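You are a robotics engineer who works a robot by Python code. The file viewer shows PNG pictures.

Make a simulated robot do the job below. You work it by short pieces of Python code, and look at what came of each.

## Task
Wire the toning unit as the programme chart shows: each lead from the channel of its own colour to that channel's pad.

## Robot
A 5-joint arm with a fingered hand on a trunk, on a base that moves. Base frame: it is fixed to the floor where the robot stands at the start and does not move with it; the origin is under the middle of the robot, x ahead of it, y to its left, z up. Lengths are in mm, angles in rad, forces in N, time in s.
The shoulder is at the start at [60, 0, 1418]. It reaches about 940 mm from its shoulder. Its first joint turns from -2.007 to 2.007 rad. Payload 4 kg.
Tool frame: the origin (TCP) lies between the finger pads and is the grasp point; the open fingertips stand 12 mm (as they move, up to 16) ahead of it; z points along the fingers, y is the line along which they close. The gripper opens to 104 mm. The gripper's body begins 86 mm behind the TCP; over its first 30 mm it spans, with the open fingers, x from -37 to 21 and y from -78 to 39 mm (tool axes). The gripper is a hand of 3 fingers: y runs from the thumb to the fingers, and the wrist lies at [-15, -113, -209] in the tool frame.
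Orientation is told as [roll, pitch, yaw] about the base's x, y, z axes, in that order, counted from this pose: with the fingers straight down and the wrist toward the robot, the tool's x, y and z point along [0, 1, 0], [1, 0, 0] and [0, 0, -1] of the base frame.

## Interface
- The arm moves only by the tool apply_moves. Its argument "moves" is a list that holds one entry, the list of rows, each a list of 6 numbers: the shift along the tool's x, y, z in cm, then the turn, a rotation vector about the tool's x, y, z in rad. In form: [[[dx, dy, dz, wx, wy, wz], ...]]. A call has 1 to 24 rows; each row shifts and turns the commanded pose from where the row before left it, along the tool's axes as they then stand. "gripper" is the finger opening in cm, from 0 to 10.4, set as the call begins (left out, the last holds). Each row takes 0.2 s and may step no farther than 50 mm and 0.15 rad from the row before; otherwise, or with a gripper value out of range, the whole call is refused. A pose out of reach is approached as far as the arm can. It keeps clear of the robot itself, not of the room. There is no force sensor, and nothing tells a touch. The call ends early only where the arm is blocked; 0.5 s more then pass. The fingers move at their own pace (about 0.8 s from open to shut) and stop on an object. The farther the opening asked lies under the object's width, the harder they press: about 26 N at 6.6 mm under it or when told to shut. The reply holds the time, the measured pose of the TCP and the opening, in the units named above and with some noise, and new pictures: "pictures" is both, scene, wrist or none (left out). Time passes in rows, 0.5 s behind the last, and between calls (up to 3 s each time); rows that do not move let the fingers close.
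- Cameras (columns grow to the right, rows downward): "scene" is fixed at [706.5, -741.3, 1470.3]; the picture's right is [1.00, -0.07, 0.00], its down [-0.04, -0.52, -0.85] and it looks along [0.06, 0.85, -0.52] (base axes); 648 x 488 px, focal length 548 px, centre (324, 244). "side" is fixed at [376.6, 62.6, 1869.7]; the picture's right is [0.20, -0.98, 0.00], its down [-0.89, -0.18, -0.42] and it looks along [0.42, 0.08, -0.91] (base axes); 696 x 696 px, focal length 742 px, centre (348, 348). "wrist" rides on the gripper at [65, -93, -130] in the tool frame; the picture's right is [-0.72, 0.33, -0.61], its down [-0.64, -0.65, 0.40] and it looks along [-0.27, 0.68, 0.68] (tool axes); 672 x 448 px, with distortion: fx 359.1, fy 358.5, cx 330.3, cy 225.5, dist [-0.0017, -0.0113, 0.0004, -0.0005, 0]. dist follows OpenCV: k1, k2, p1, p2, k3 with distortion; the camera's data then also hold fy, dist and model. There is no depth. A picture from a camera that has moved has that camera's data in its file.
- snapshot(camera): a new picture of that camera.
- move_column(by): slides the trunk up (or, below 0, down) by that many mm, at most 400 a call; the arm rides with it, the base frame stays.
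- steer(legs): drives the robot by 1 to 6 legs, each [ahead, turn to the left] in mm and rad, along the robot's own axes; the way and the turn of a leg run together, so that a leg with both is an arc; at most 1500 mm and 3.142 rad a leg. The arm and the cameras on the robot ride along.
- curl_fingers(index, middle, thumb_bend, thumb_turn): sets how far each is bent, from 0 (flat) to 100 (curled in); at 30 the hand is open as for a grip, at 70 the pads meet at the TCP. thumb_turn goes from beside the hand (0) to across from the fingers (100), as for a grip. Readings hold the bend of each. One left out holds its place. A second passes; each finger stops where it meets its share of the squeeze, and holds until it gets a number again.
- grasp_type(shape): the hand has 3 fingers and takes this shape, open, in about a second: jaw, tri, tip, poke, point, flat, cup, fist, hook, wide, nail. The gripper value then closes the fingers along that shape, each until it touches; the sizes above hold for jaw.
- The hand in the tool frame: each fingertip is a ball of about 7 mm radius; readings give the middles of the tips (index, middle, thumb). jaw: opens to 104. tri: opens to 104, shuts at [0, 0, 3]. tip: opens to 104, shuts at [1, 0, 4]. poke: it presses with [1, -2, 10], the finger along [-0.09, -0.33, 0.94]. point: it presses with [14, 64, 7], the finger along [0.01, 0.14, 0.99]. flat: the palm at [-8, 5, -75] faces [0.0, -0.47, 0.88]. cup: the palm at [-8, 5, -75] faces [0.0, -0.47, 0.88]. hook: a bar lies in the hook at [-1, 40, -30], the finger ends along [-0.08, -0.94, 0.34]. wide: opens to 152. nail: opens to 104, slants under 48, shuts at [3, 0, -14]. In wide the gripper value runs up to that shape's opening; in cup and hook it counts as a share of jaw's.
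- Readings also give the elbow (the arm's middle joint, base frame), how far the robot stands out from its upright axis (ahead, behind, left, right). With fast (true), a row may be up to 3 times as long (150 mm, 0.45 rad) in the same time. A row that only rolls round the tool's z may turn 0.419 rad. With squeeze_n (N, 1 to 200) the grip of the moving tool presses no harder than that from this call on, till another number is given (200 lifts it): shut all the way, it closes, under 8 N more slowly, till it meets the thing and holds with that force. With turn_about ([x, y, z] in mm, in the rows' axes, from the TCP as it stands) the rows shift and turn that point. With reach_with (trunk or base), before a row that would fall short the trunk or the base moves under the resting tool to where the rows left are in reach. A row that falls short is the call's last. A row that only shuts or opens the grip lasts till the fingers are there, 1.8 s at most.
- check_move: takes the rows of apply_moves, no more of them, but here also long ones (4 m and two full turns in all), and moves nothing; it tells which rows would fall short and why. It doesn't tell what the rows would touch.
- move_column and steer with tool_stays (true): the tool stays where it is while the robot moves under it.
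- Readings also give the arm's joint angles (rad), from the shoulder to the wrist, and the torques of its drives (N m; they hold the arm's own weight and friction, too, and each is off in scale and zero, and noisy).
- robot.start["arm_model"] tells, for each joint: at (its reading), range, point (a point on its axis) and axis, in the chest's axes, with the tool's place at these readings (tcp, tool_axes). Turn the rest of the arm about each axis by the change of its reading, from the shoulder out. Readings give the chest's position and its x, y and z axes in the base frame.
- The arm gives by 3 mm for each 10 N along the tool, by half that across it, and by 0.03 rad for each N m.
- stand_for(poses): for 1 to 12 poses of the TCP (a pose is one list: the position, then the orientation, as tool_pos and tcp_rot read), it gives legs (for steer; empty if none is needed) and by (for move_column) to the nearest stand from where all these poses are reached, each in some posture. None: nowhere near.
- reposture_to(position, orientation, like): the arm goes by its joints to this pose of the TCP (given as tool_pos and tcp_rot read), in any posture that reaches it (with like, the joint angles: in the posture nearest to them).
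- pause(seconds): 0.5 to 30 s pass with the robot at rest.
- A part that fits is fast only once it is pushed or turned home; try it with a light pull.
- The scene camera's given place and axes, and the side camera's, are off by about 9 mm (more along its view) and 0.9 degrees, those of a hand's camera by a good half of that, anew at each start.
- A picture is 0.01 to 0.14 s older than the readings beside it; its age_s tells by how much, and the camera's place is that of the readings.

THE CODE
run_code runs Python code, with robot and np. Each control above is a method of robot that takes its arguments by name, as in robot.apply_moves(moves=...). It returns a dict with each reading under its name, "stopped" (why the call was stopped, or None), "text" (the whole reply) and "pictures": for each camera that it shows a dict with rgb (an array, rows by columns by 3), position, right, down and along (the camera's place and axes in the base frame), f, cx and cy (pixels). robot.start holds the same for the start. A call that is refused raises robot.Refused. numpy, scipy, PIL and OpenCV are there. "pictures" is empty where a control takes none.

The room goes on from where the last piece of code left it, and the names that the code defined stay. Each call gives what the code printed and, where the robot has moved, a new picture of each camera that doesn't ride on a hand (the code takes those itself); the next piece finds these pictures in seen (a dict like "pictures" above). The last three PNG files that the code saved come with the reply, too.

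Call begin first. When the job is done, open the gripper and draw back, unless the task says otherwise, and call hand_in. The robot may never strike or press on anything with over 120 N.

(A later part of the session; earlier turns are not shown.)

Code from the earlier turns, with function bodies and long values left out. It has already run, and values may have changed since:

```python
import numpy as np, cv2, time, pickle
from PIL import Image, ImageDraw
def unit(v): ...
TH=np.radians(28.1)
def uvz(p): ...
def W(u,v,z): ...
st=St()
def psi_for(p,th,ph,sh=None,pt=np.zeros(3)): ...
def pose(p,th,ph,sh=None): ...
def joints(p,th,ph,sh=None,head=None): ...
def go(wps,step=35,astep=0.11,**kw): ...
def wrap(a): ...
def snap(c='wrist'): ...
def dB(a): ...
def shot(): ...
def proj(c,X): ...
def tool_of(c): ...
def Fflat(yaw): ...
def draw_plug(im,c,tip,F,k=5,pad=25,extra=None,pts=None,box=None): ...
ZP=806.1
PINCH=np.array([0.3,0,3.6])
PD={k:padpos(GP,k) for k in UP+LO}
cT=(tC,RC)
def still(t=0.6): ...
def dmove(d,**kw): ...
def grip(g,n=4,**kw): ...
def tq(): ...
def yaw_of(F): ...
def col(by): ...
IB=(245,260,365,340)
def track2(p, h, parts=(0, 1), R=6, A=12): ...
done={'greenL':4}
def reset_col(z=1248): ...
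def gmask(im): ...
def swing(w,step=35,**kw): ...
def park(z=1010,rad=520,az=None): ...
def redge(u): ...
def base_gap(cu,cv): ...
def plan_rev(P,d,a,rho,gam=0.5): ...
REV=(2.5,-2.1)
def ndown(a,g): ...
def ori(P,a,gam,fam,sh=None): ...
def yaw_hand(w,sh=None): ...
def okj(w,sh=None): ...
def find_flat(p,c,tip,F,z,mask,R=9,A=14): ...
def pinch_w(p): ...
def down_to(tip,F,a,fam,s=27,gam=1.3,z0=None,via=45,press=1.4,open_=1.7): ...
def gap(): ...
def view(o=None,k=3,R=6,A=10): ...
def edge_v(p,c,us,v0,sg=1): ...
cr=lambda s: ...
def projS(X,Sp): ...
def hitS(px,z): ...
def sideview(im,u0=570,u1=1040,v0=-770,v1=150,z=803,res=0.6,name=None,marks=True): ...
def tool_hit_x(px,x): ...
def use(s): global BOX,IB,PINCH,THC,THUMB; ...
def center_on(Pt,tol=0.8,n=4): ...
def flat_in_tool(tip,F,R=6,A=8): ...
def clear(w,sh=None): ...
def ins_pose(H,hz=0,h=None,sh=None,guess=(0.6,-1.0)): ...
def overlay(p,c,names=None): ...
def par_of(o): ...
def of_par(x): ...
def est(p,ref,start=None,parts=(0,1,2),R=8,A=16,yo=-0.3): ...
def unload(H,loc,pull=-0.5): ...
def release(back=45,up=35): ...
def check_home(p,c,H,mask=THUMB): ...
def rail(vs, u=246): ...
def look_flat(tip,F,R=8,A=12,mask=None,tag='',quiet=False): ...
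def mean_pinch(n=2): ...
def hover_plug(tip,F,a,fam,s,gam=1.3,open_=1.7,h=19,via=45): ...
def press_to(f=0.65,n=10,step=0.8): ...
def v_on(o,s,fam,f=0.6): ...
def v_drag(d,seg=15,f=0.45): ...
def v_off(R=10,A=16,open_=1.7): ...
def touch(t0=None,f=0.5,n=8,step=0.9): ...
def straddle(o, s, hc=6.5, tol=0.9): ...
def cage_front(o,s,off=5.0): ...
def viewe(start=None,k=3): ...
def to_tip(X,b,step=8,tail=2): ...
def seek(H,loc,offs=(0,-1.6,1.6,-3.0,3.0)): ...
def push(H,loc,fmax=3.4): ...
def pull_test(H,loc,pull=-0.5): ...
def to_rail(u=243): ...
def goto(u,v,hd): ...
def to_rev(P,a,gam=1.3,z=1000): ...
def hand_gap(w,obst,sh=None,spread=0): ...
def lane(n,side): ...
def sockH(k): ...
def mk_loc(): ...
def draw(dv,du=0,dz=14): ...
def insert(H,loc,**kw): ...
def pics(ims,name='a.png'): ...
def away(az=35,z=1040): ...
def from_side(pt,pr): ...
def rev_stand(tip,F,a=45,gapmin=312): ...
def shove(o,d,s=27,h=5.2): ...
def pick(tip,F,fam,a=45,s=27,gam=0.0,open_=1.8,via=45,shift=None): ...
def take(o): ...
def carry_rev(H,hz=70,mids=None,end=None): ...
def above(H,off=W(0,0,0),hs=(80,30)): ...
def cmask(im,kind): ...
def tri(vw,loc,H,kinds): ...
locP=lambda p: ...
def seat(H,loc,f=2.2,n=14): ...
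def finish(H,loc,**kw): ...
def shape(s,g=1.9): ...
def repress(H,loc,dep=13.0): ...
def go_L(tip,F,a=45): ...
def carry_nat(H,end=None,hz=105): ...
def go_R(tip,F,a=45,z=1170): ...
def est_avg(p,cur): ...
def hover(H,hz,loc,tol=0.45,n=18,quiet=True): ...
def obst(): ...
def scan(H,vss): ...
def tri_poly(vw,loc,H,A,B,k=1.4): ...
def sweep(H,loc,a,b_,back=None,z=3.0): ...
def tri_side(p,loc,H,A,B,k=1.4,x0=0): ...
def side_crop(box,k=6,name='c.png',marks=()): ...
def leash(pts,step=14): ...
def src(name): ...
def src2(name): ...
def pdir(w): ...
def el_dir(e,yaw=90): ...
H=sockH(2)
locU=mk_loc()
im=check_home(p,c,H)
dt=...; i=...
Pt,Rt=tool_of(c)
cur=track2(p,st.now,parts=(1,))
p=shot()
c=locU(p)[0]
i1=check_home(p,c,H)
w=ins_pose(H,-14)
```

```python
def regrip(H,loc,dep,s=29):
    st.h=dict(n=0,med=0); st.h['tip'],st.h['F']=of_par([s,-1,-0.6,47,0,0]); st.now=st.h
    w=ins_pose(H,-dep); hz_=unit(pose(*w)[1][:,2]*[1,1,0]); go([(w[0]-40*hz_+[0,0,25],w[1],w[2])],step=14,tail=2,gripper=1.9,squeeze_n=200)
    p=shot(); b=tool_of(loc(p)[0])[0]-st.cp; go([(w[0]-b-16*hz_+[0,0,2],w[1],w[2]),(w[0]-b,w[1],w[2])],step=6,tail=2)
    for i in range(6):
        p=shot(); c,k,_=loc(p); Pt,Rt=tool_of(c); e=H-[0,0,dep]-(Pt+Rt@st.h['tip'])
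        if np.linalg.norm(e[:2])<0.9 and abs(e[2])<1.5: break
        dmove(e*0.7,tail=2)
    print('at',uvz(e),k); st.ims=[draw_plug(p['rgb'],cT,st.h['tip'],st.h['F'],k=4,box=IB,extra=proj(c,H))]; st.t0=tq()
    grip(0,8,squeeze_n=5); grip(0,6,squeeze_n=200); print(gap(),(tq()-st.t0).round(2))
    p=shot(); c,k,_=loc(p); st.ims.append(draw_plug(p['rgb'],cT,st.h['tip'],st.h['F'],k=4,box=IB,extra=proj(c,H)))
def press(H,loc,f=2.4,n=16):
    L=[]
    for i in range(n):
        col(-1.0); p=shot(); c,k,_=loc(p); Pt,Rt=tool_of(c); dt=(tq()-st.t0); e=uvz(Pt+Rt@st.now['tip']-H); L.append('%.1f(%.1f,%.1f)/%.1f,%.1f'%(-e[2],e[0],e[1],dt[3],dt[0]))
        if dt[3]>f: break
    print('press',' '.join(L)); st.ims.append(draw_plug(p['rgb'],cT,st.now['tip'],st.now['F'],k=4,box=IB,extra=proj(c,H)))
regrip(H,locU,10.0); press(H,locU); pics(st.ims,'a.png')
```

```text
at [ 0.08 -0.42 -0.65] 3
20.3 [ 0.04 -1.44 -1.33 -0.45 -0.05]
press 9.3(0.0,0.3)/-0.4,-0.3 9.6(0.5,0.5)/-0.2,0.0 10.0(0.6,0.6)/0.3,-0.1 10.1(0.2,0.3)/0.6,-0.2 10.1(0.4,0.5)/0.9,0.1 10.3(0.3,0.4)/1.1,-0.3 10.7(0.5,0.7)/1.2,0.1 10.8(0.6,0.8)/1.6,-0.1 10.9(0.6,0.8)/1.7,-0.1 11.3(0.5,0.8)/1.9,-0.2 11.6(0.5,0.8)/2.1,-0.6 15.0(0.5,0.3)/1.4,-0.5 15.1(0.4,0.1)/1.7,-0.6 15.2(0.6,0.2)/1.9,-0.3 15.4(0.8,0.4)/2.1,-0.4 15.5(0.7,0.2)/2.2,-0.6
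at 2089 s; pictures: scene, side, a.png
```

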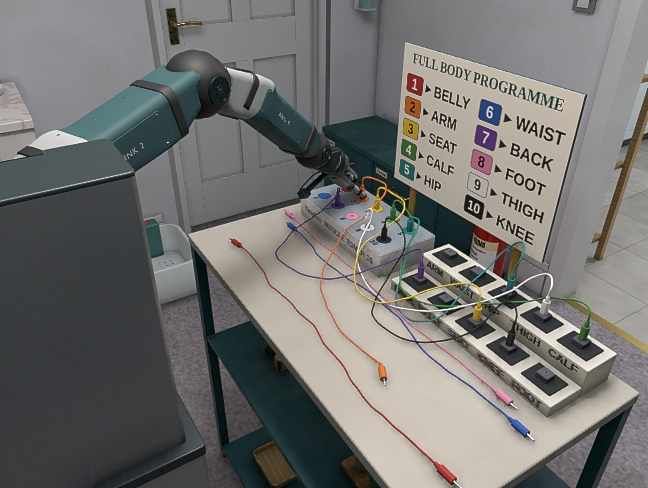

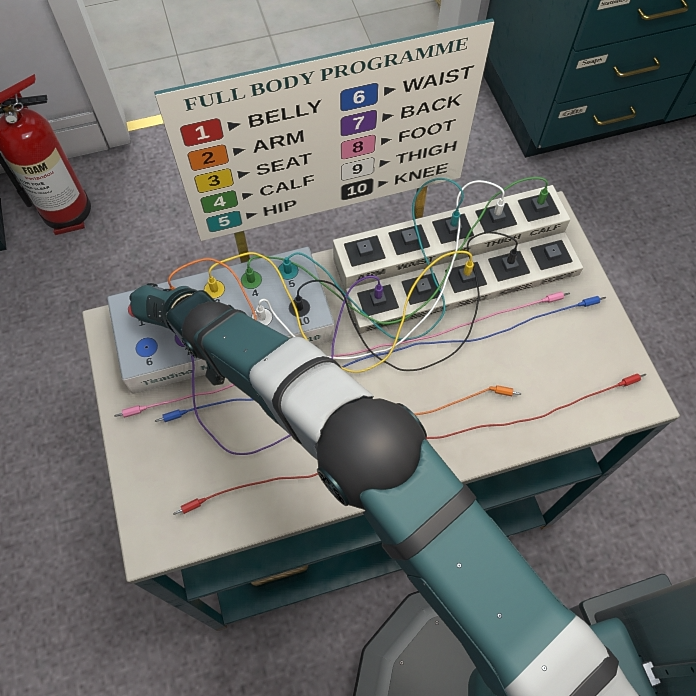

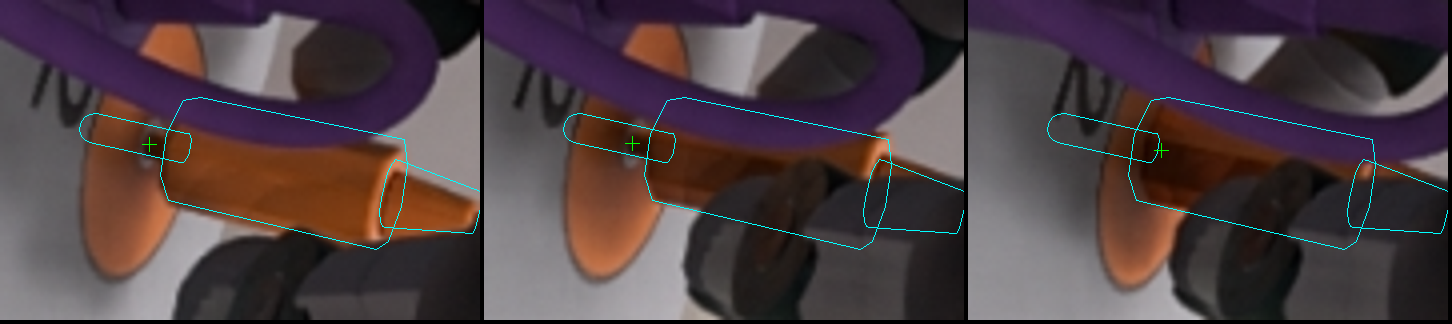

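```python
st.ims=[]
ok=pull_test(H,locU,pull=-0.7); print(ok); seat(H,locU,f=2.0); release()
dmove(W(0,-25,10),step=10,tail=2)
p=shot(); c=locU(p)[0]; st.ims=[check_home(p,c,H),check_home(p,c,sockH(7)),check_home(p,c,sockH(3))]; pics(st.ims,'a.png')
Image.fromarray(p['rgb']).resize((1344,896),Image.BICUBIC).save('b.png')
```

```text
pull -1.02 hand depth 13.4 2
True
seat 14.8/0.9 14.9/1.0 15.0/1.3 15.1/1.5 15.2/1.5 15.3/1.7 15.5/2.0 15.7/2.2 left 0.44
depth 14.1 tilt 0.9 n 82 med 0.24
depth 14.1 tilt 0.7 n 109 med 0.10
depth 13.9 tilt 0.7 n 94 med 0.08
at 2112 s; pictures: scene, side, a.png, b.png
```

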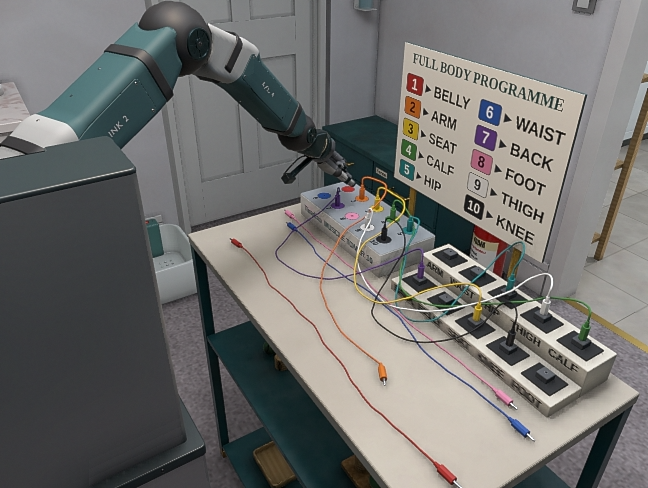

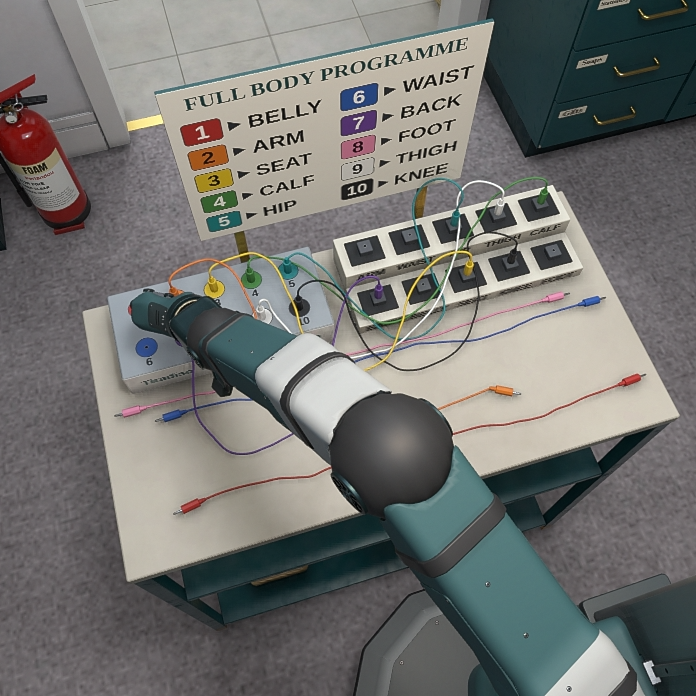

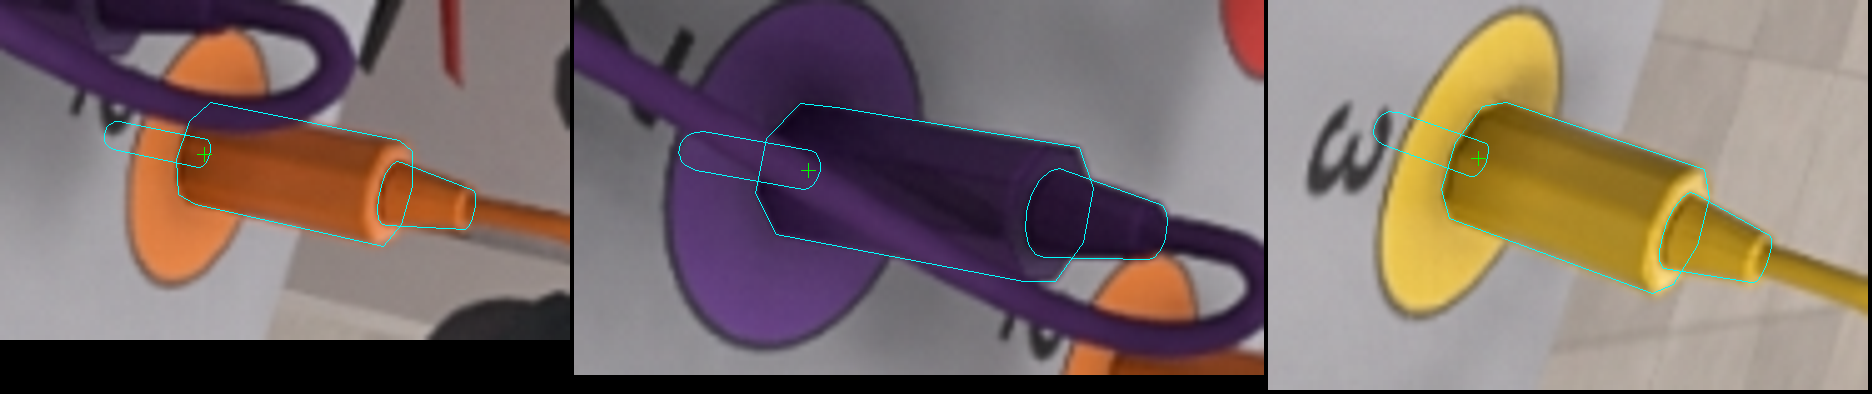

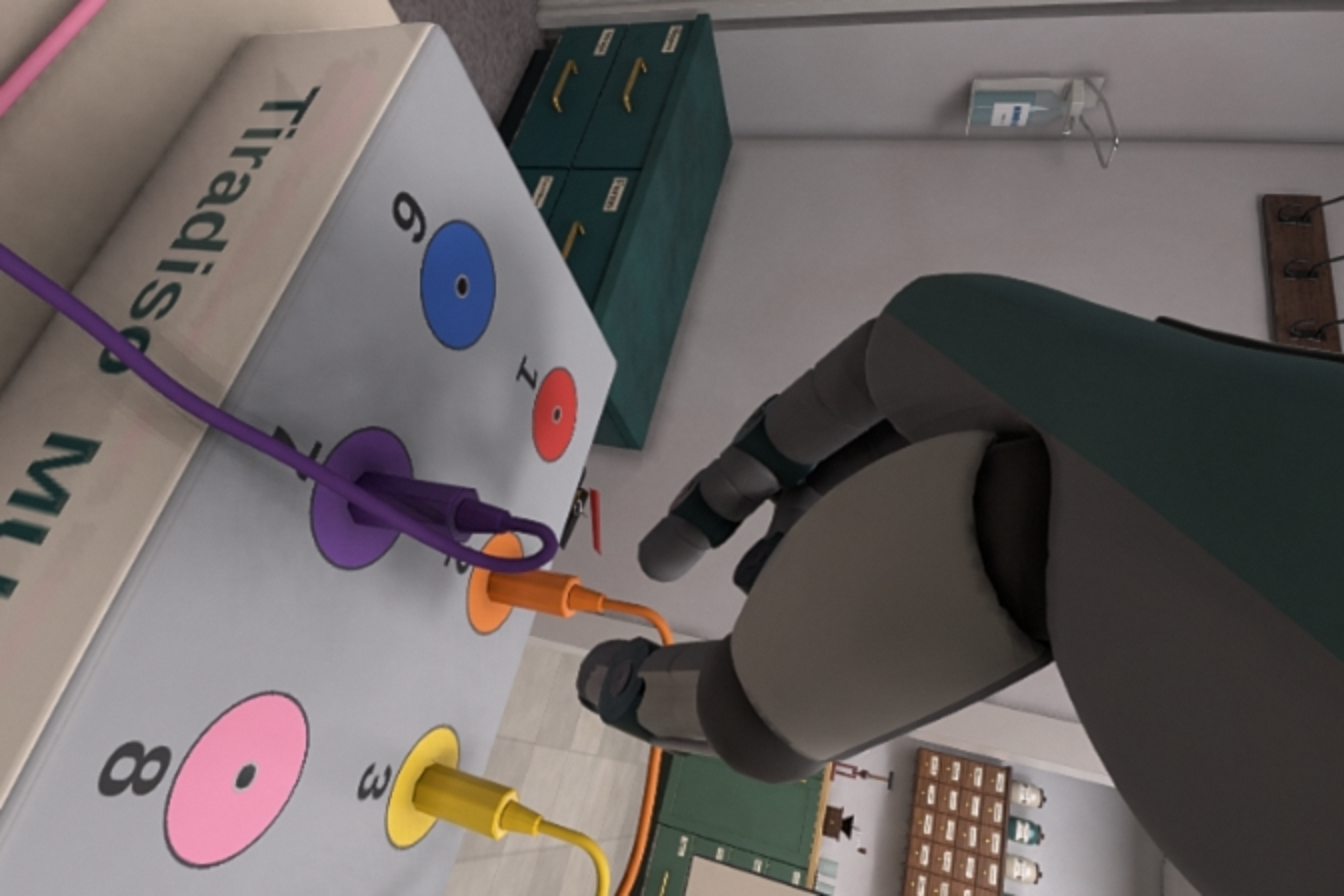

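```python
done['orangeL']=2
away(az=20); shape('nail',1.8)
im=snap('side'); side_crop((440,340,600,440),k=8,name='a.png')
tip,F=from_side((521,394),(495,388)); print(uvz(tip),np.degrees(yaw_of(F)))
b=rev_stand(tip,F)
```

```text
[ 691.21 -507.91  806.1 ] -121.36800147051477
stand [ 273. -544.   12.] rho 560 gap 315
at 2119 s; pictures: scene, side, a.png
```

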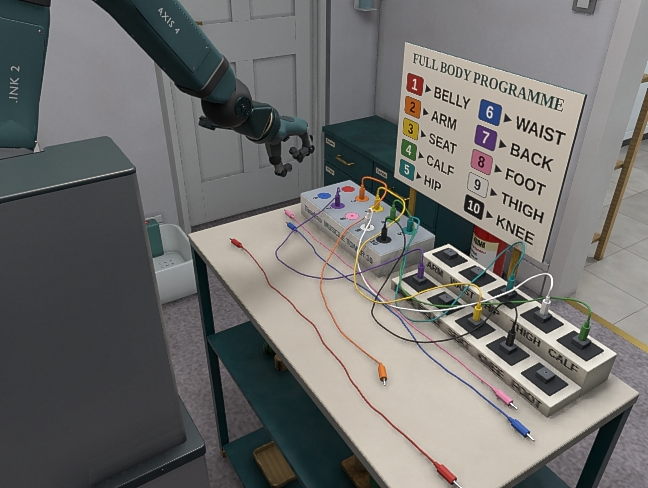

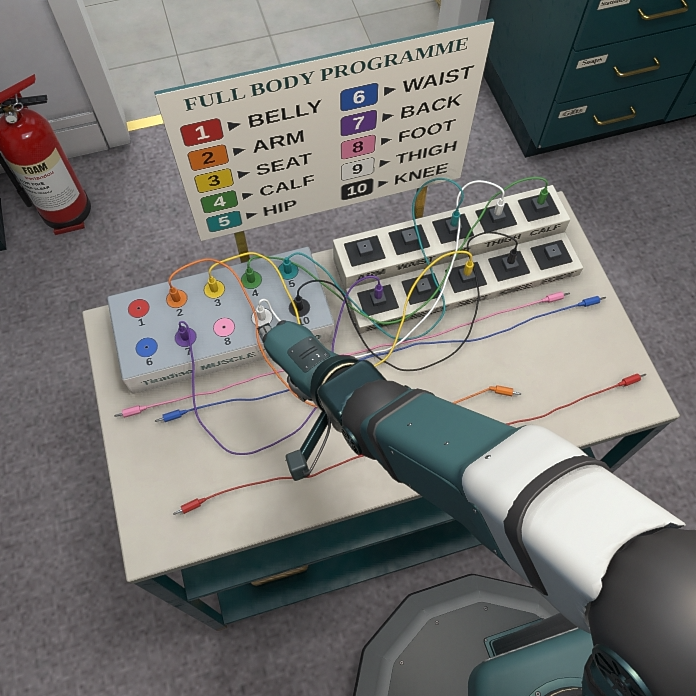

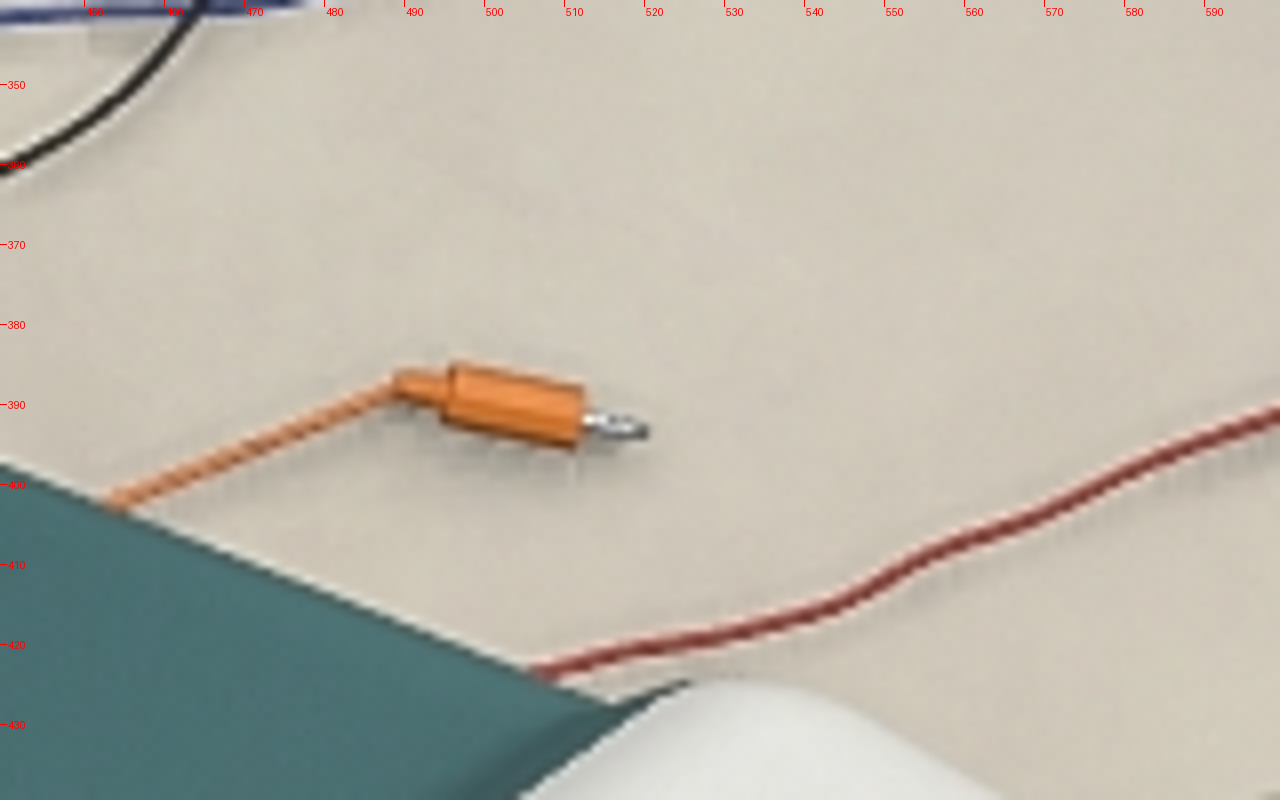

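```python
tip,F=from_side((520.6,393.2),(488.6,387.2)); print(uvz(tip),np.degrees(yaw_of(F)))
def go_R2(tip,F,a=45,z=1165,gapmin=335):
    b=rev_stand(tip,F,a,gapmin); park(z=1040,az=st.head-np.radians(20 if abs(wrap(st.head-TH-np.pi/2))<0.2 else 0)); goto(*b); reset_col(z); to_rev(tip-27*F[:,0],a,0,z=965)
go_R2(tip,F)
ok=(not st.bad) and pick(tip,F,REV,s=29); print(ok); pics(st.ims,'a.png')
```

```text
[ 692.63 -507.84  806.1 ] -118.71212465656404
stand [ 252. -570.   15.] rho 585 gap 336
base [ 242.24 -568.17 1139.4 ] head 88.8 []
base [ 253.35 -564.13 1139.8 ] head 15.4 []
skew 0.4 ok True
seen [ 691.3 -507.1] yaw -119.8 s 30.0 h 17.5 y 10.3 a 45.0 dy -0.3 n 108 med 0.27 sc 0.79
touch 3.5/-0.18 3.2/-0.51 3.0/-0.68 2.5/-1.22
down [ 683.6 -504.7] yaw -133.4 s 32.2 h 2.1 y 2.0 a 44.9 dy 14.3 n 145 med 0.26 sc 0.89
  gap 23.6 s 30.5 h -0.1 y -0.9 a 37.7 dy 5.4 n 124 med 0.46 sc 0.85 [3.9, 10.3, -12.3] [3.8, -13.3, -15.7]
  gap 20.9 s 30.8 h -1.8 y -1.2 a 32.2 dy -0.2 n 134 med 0.40 sc 0.93 [5.0, 9.0, -13.8] [2.9, -11.9, -15.7]
True
at 2154 s; pictures: scene, side, a.png
```

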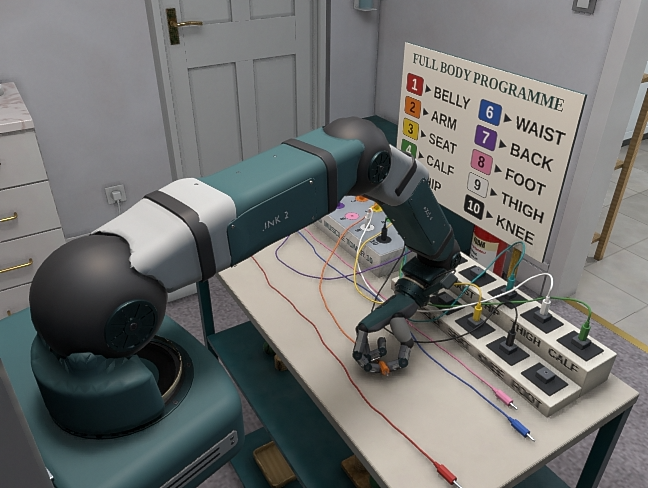

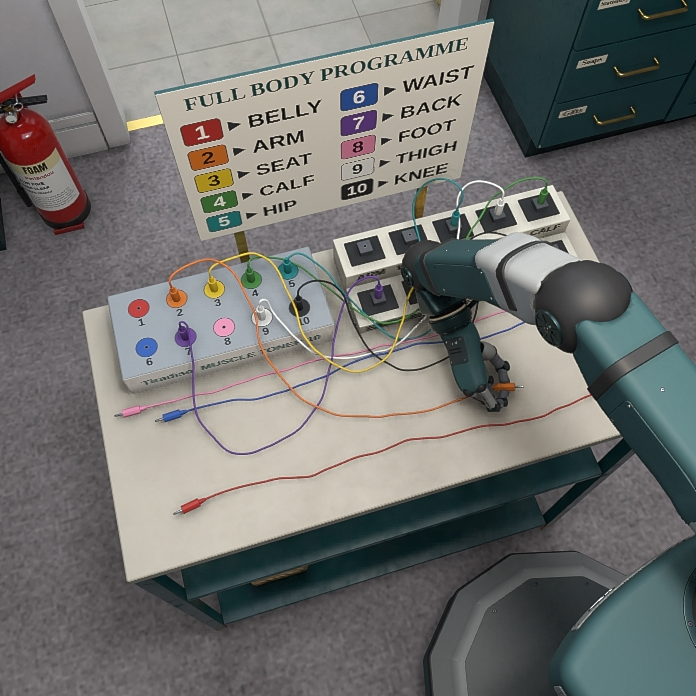

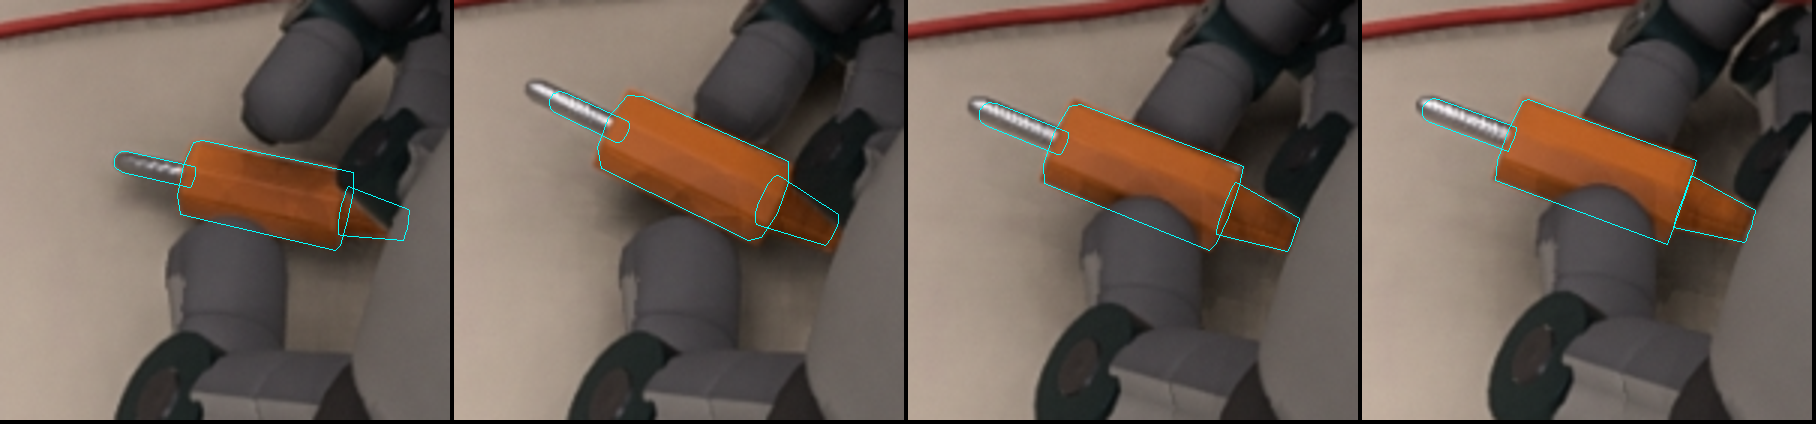

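```python
H=PD['ARM']
w=ins_pose(H,-14); j=joints(*w); print('psi %.0f'%np.degrees(psi_for(*w)-TH),okj(w),j,clear(w),hand_gap(w,obst(),spread=6),np.degrees(w[1:]))
st.ims=[]; dmove(W(0,4,25),step=8,tail=2); o=viewe(); 
w=ins_pose(H,-14); j=joints(*w); print('psi %.0f'%np.degrees(psi_for(*w)-TH),okj(w),j,clear(w),hand_gap(w,obst(),spread=6),np.degrees(w[1:]))
pics(st.ims,'a.png'); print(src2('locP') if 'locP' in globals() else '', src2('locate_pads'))
```

```text
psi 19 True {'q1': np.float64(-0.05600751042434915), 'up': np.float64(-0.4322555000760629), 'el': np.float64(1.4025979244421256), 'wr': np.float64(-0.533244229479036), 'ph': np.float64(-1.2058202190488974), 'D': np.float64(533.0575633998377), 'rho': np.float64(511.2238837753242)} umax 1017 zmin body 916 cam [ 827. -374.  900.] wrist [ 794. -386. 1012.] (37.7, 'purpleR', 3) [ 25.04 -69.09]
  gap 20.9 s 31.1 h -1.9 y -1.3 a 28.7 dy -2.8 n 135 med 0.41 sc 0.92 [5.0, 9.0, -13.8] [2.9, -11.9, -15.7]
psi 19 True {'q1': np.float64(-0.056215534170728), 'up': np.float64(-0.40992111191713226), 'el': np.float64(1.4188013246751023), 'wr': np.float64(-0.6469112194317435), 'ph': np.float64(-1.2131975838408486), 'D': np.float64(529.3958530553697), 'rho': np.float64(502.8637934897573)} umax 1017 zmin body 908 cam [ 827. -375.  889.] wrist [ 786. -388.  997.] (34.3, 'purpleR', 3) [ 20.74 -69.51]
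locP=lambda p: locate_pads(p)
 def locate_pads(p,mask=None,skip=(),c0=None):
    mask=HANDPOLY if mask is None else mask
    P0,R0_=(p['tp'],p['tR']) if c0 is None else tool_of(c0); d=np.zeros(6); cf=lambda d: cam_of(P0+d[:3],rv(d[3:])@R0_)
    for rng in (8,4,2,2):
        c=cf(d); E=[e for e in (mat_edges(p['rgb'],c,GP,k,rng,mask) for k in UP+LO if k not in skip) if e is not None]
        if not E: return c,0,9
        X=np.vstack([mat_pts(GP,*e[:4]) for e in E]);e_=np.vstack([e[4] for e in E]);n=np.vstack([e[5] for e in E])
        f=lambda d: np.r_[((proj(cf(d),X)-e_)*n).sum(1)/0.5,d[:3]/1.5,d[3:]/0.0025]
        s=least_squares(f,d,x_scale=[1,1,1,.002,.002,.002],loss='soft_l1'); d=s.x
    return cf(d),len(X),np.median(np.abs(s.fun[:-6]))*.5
at 2155 s; pictures: scene, side, a.png
```

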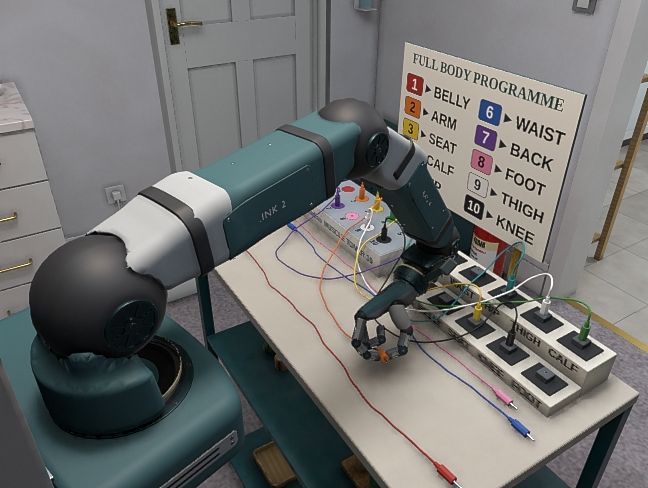

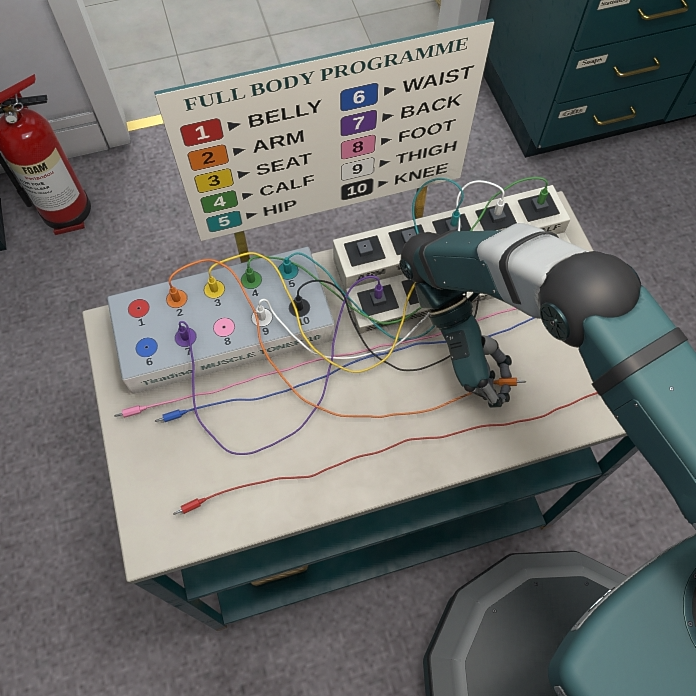

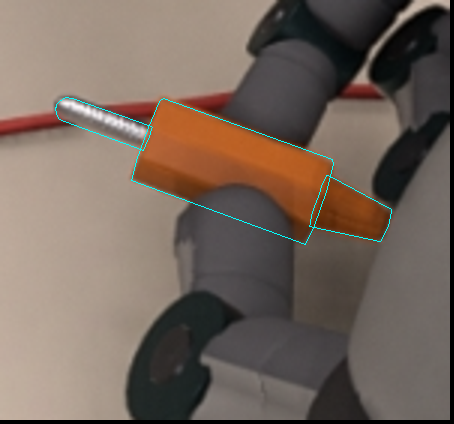

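```python
st.ims=[]
ax=unit((st.cR@st.h['F'][:,0])*[1,1,0]); print(np.degrees(np.arctan2(*uvz(ax)[1::-1])))
dmove(-ax*75+W(15,0,40),step=10); 
pz=(st.p+st.R@PINCH)[2]-ZP; print(pz)
dmove(ax*35+[0,0,-(pz-22)],step=8); dmove(ax*35+[0,0,-15],step=6,tail=3)
pz=(st.p+st.R@PINCH)[2]-ZP; print(pz); col(-(pz-4.5))
grip(1.8,6,squeeze_n=200); col(14); still(0.5)
tip=st.p+st.R@st.h['tip']; tip[2]=ZP; F=Fflat(np.arctan2(*uvz(ax)[1::-1]))
o=look_flat(tip,F,R=12,A=18,tag='laid'); pics(st.ims,'a.png')
Image.fromarray(shot()['rgb']).resize((1344,896),Image.BICUBIC).save('b.png')
```

```text
-115.74274493333839
76.37814906427764
7.152773813577369
laid [ 712.2 -506.6] yaw -109.8 s 34.9 h 17.0 y 0.6 a 45.0 dy -8.9 n 114 med 0.23 sc 0.80
at 2166 s; pictures: scene, side, a.png, b.png
```

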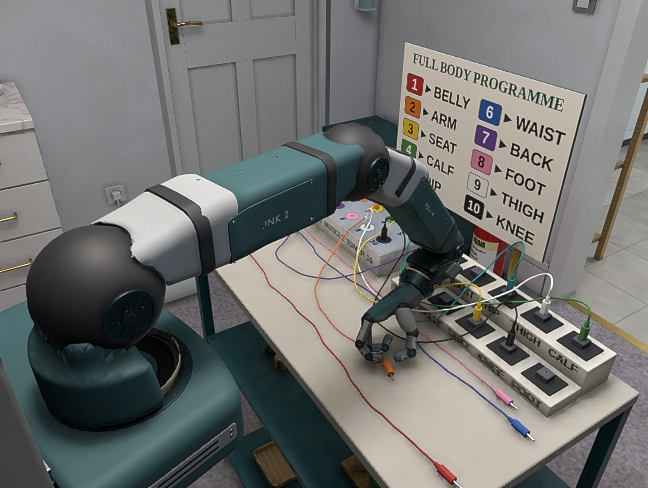

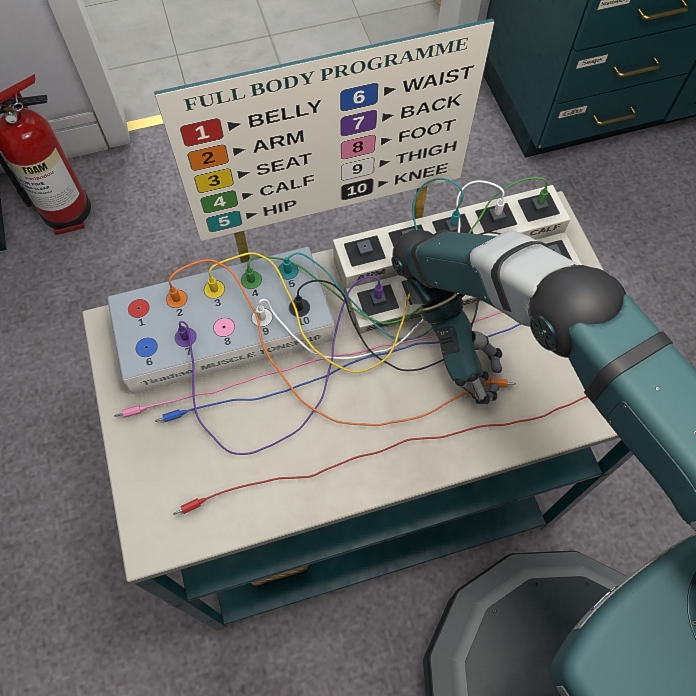

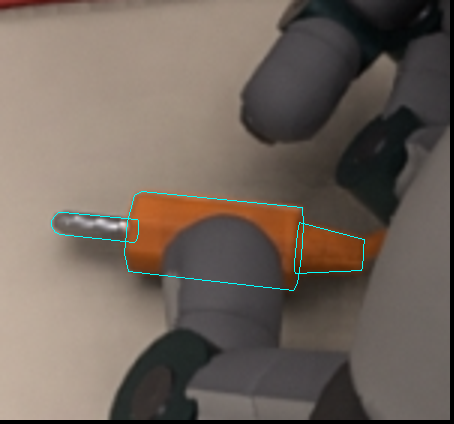

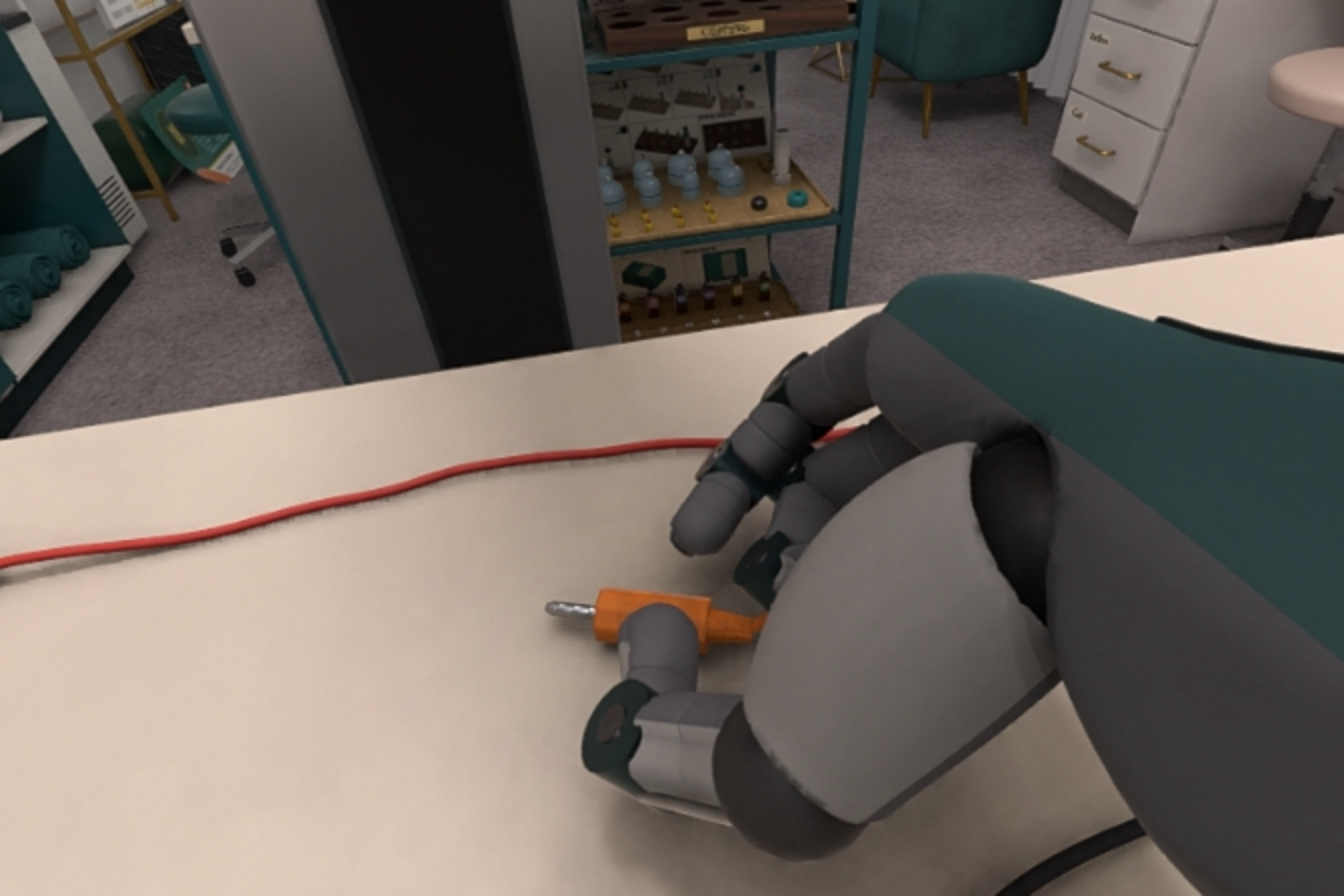

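```python
tip,F=o['tip'].copy(),o['F'].copy(); F2=Fflat(np.radians(-103))
dmove([0,0,110],step=20)
b=rev_stand(tip,F2,45,318)
goto(*b); print(uvz(st.cp))
to_rev(tip-27*F[:,0],45,0,z=940)
ok=(not st.bad) and pick(tip,F,REV,s=28); print(ok); pics(st.ims,'a.png')
```

```text
stand [ 266. -708.   30.] rho 630 gap 322
base [ 242.62 -565.54 1173.3 ] head 89.5 []
base [ 242.93 -721.01 1172.7 ] head 90.1 []
base [ 266.7  -707.29 1173.3 ] head 28.2 []
[ 705.07 -525.54  921.5 ]
skew -7.0 ok True
seen [ 711.9 -506.4] yaw -111.0 s 30.8 h 18.0 y 10.7 a 44.7 dy 7.4 n 116 med 0.36 sc 0.81
touch 3.8/0.07 3.9/0.15 1.5/0.11 1.1/-0.36 1.1/-0.83
down [ 706.1 -504.2] yaw -121.1 s 28.3 h 0.7 y -0.6 a 44.8 dy 18.5 n 127 med 0.17 sc 0.86
  gap 24.1 s 27.6 h 0.8 y -1.3 a 44.1 dy 7.5 n 116 med 0.29 sc 0.92 [3.0, 11.1, -14.0] [3.1, -13.0, -15.3]
  gap 22.6 s 28.2 h 0.3 y -1.4 a 41.6 dy 1.5 n 117 med 0.28 sc 0.95 [3.6, 10.1, -13.9] [2.1, -12.5, -16.5]
True
at 2196 s; pictures: scene, side, a.png
```

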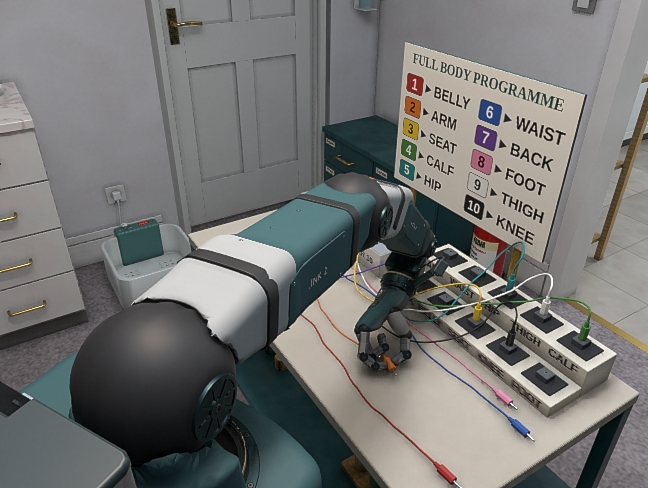

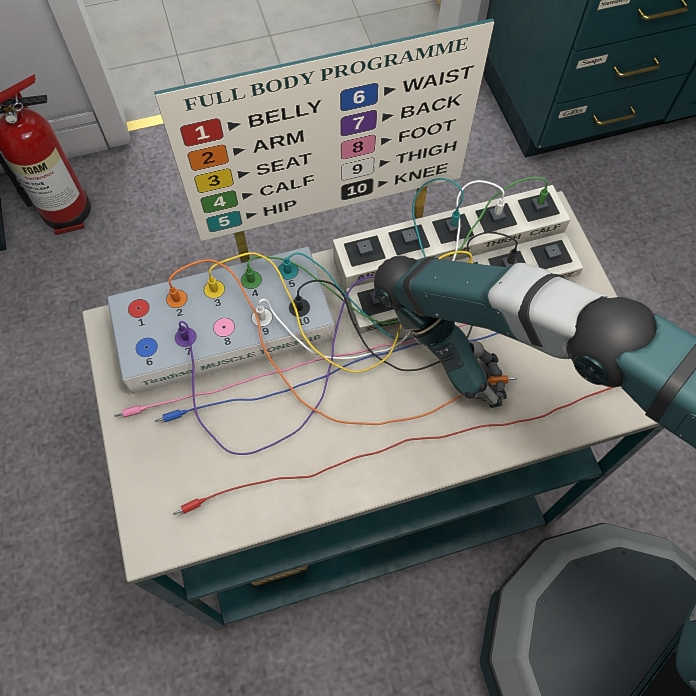

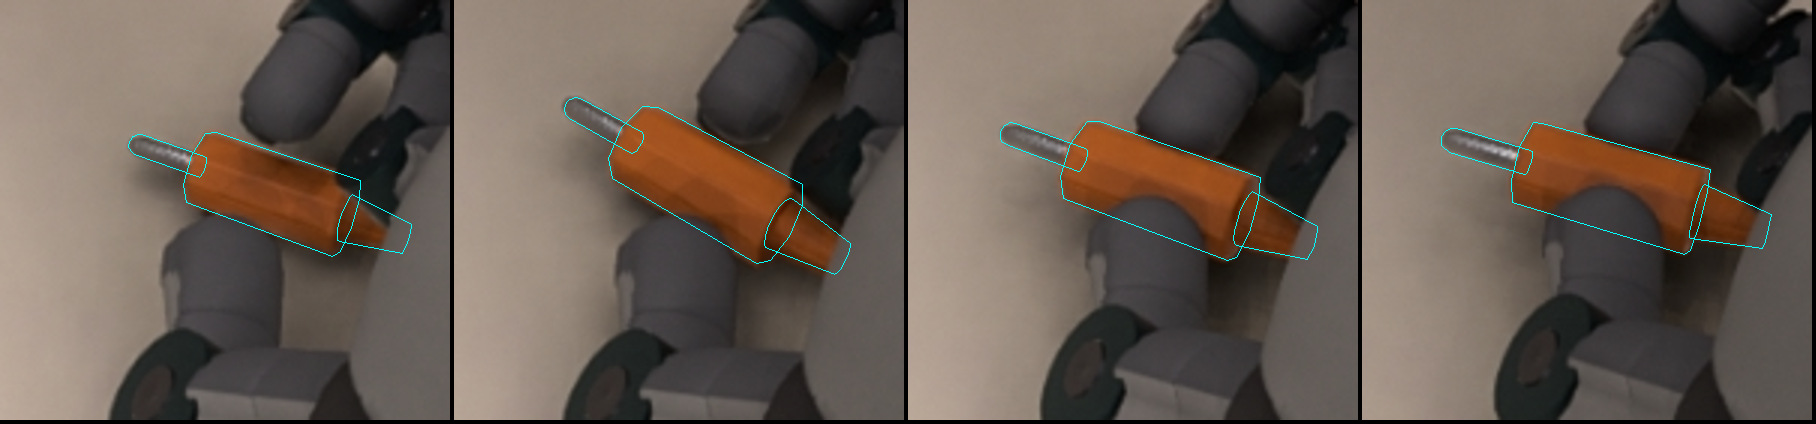

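```python
H=PD['ARM']
w=ins_pose(H,-14); print(hand_gap(w,obst(),spread=6))
ok=carry_rev(H,end=(850,-390)); print(ok)
if ok: vw=above(H,hs=(80,30))
```

```text
(46.4, 'purpleR', 3)
psi 28 True 585 umax 1015 zmin body 924 cam [ 833. -392.  922.] wrist [ 821. -409. 1036.]
  gap 22.6 s 28.3 h 0.9 y -1.1 a 42.1 dy 0.3 n 118 med 0.31 sc 0.91 [3.0, 10.5, -14.3] [1.5, -12.1, -15.9]
True
  gap 22.6 s 28.0 h 0.5 y -1.3 a 41.8 dy 0.2 n 119 med 0.31 sc 0.91 [3.0, 10.5, -14.3] [1.5, -12.1, -15.9]
  gap 22.6 s 28.2 h 0.8 y -1.2 a 42.2 dy 0.4 n 118 med 0.24 sc 0.94 [3.0, 10.5, -14.3] [1.5, -12.1, -15.9]
at 2210 s; pictures: scene, side, b.png
```

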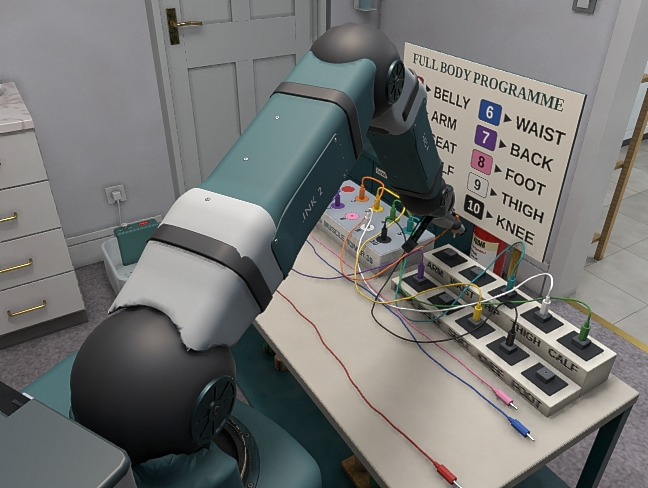

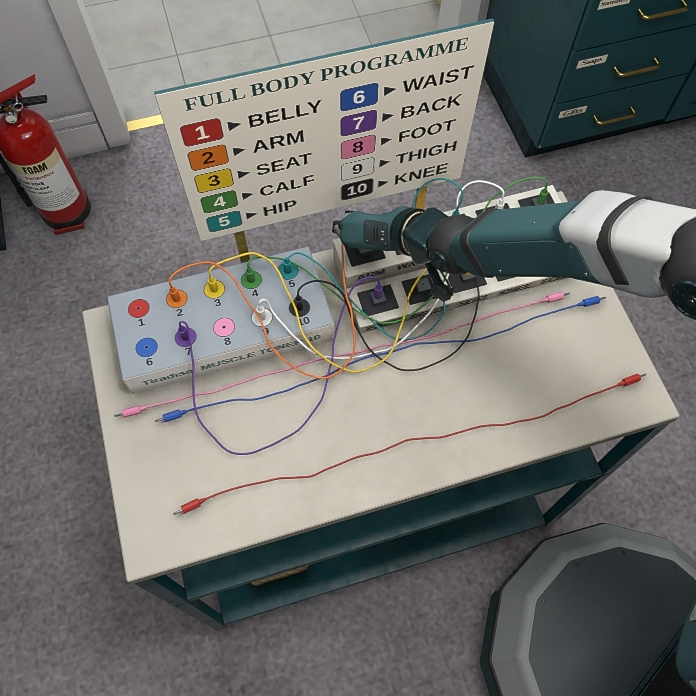

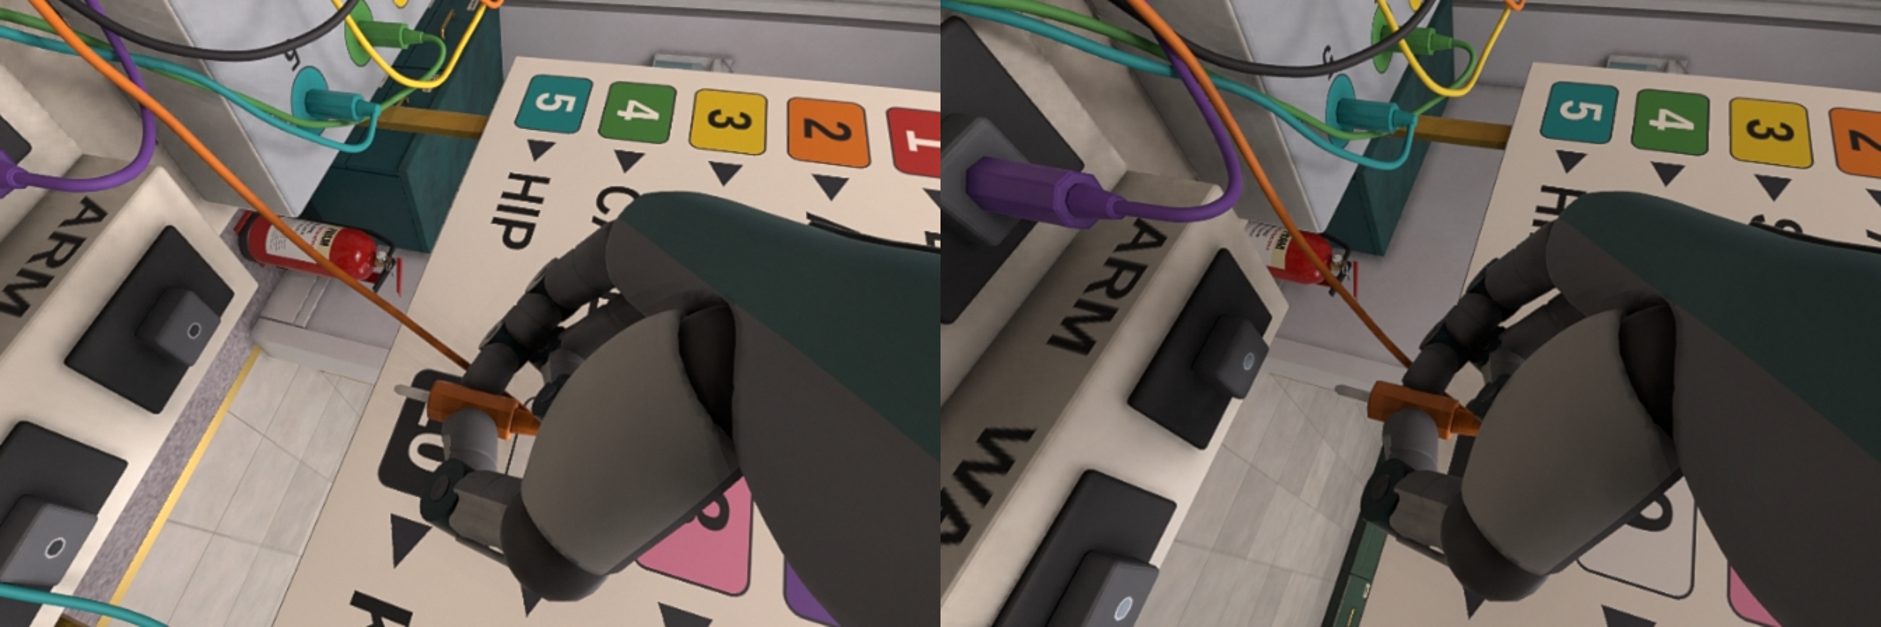

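```python
ok=insert(H,locP); print(ok); pics(st.ims,'a.png')
```

```text
hover 0.6 1.1 0.9 0.5 err [-0.4 -0.3  0.2] n109 tilt 0.7 s 28.3 h 0.8 y -1.2 a 41.6 dy 0.0 n 120 med 0.27 sc 0.91
off 0.0: depth 2.7 force -0.14 slip [ 0.1 -0.4  0.1] steps 4
push 3.2/0.2 4.0/0.5 4.6/0.7 5.1/0.8 7.1/0.5 7.5/0.5 7.5/0.9 7.9/1.0 8.0/1.5 8.5/1.5 8.6/1.8 8.8/1.9 9.7/2.1 10.1/2.1 10.4/2.6 11.1/2.6 11.8/2.7 11.8/2.8 12.0/3.3 12.5/3.2 12.6/3.6 slip [ 0.6 -0.3  2.6] xy [-0.2  1.6]
False
at 2227 s; pictures: scene, side, a.png
```

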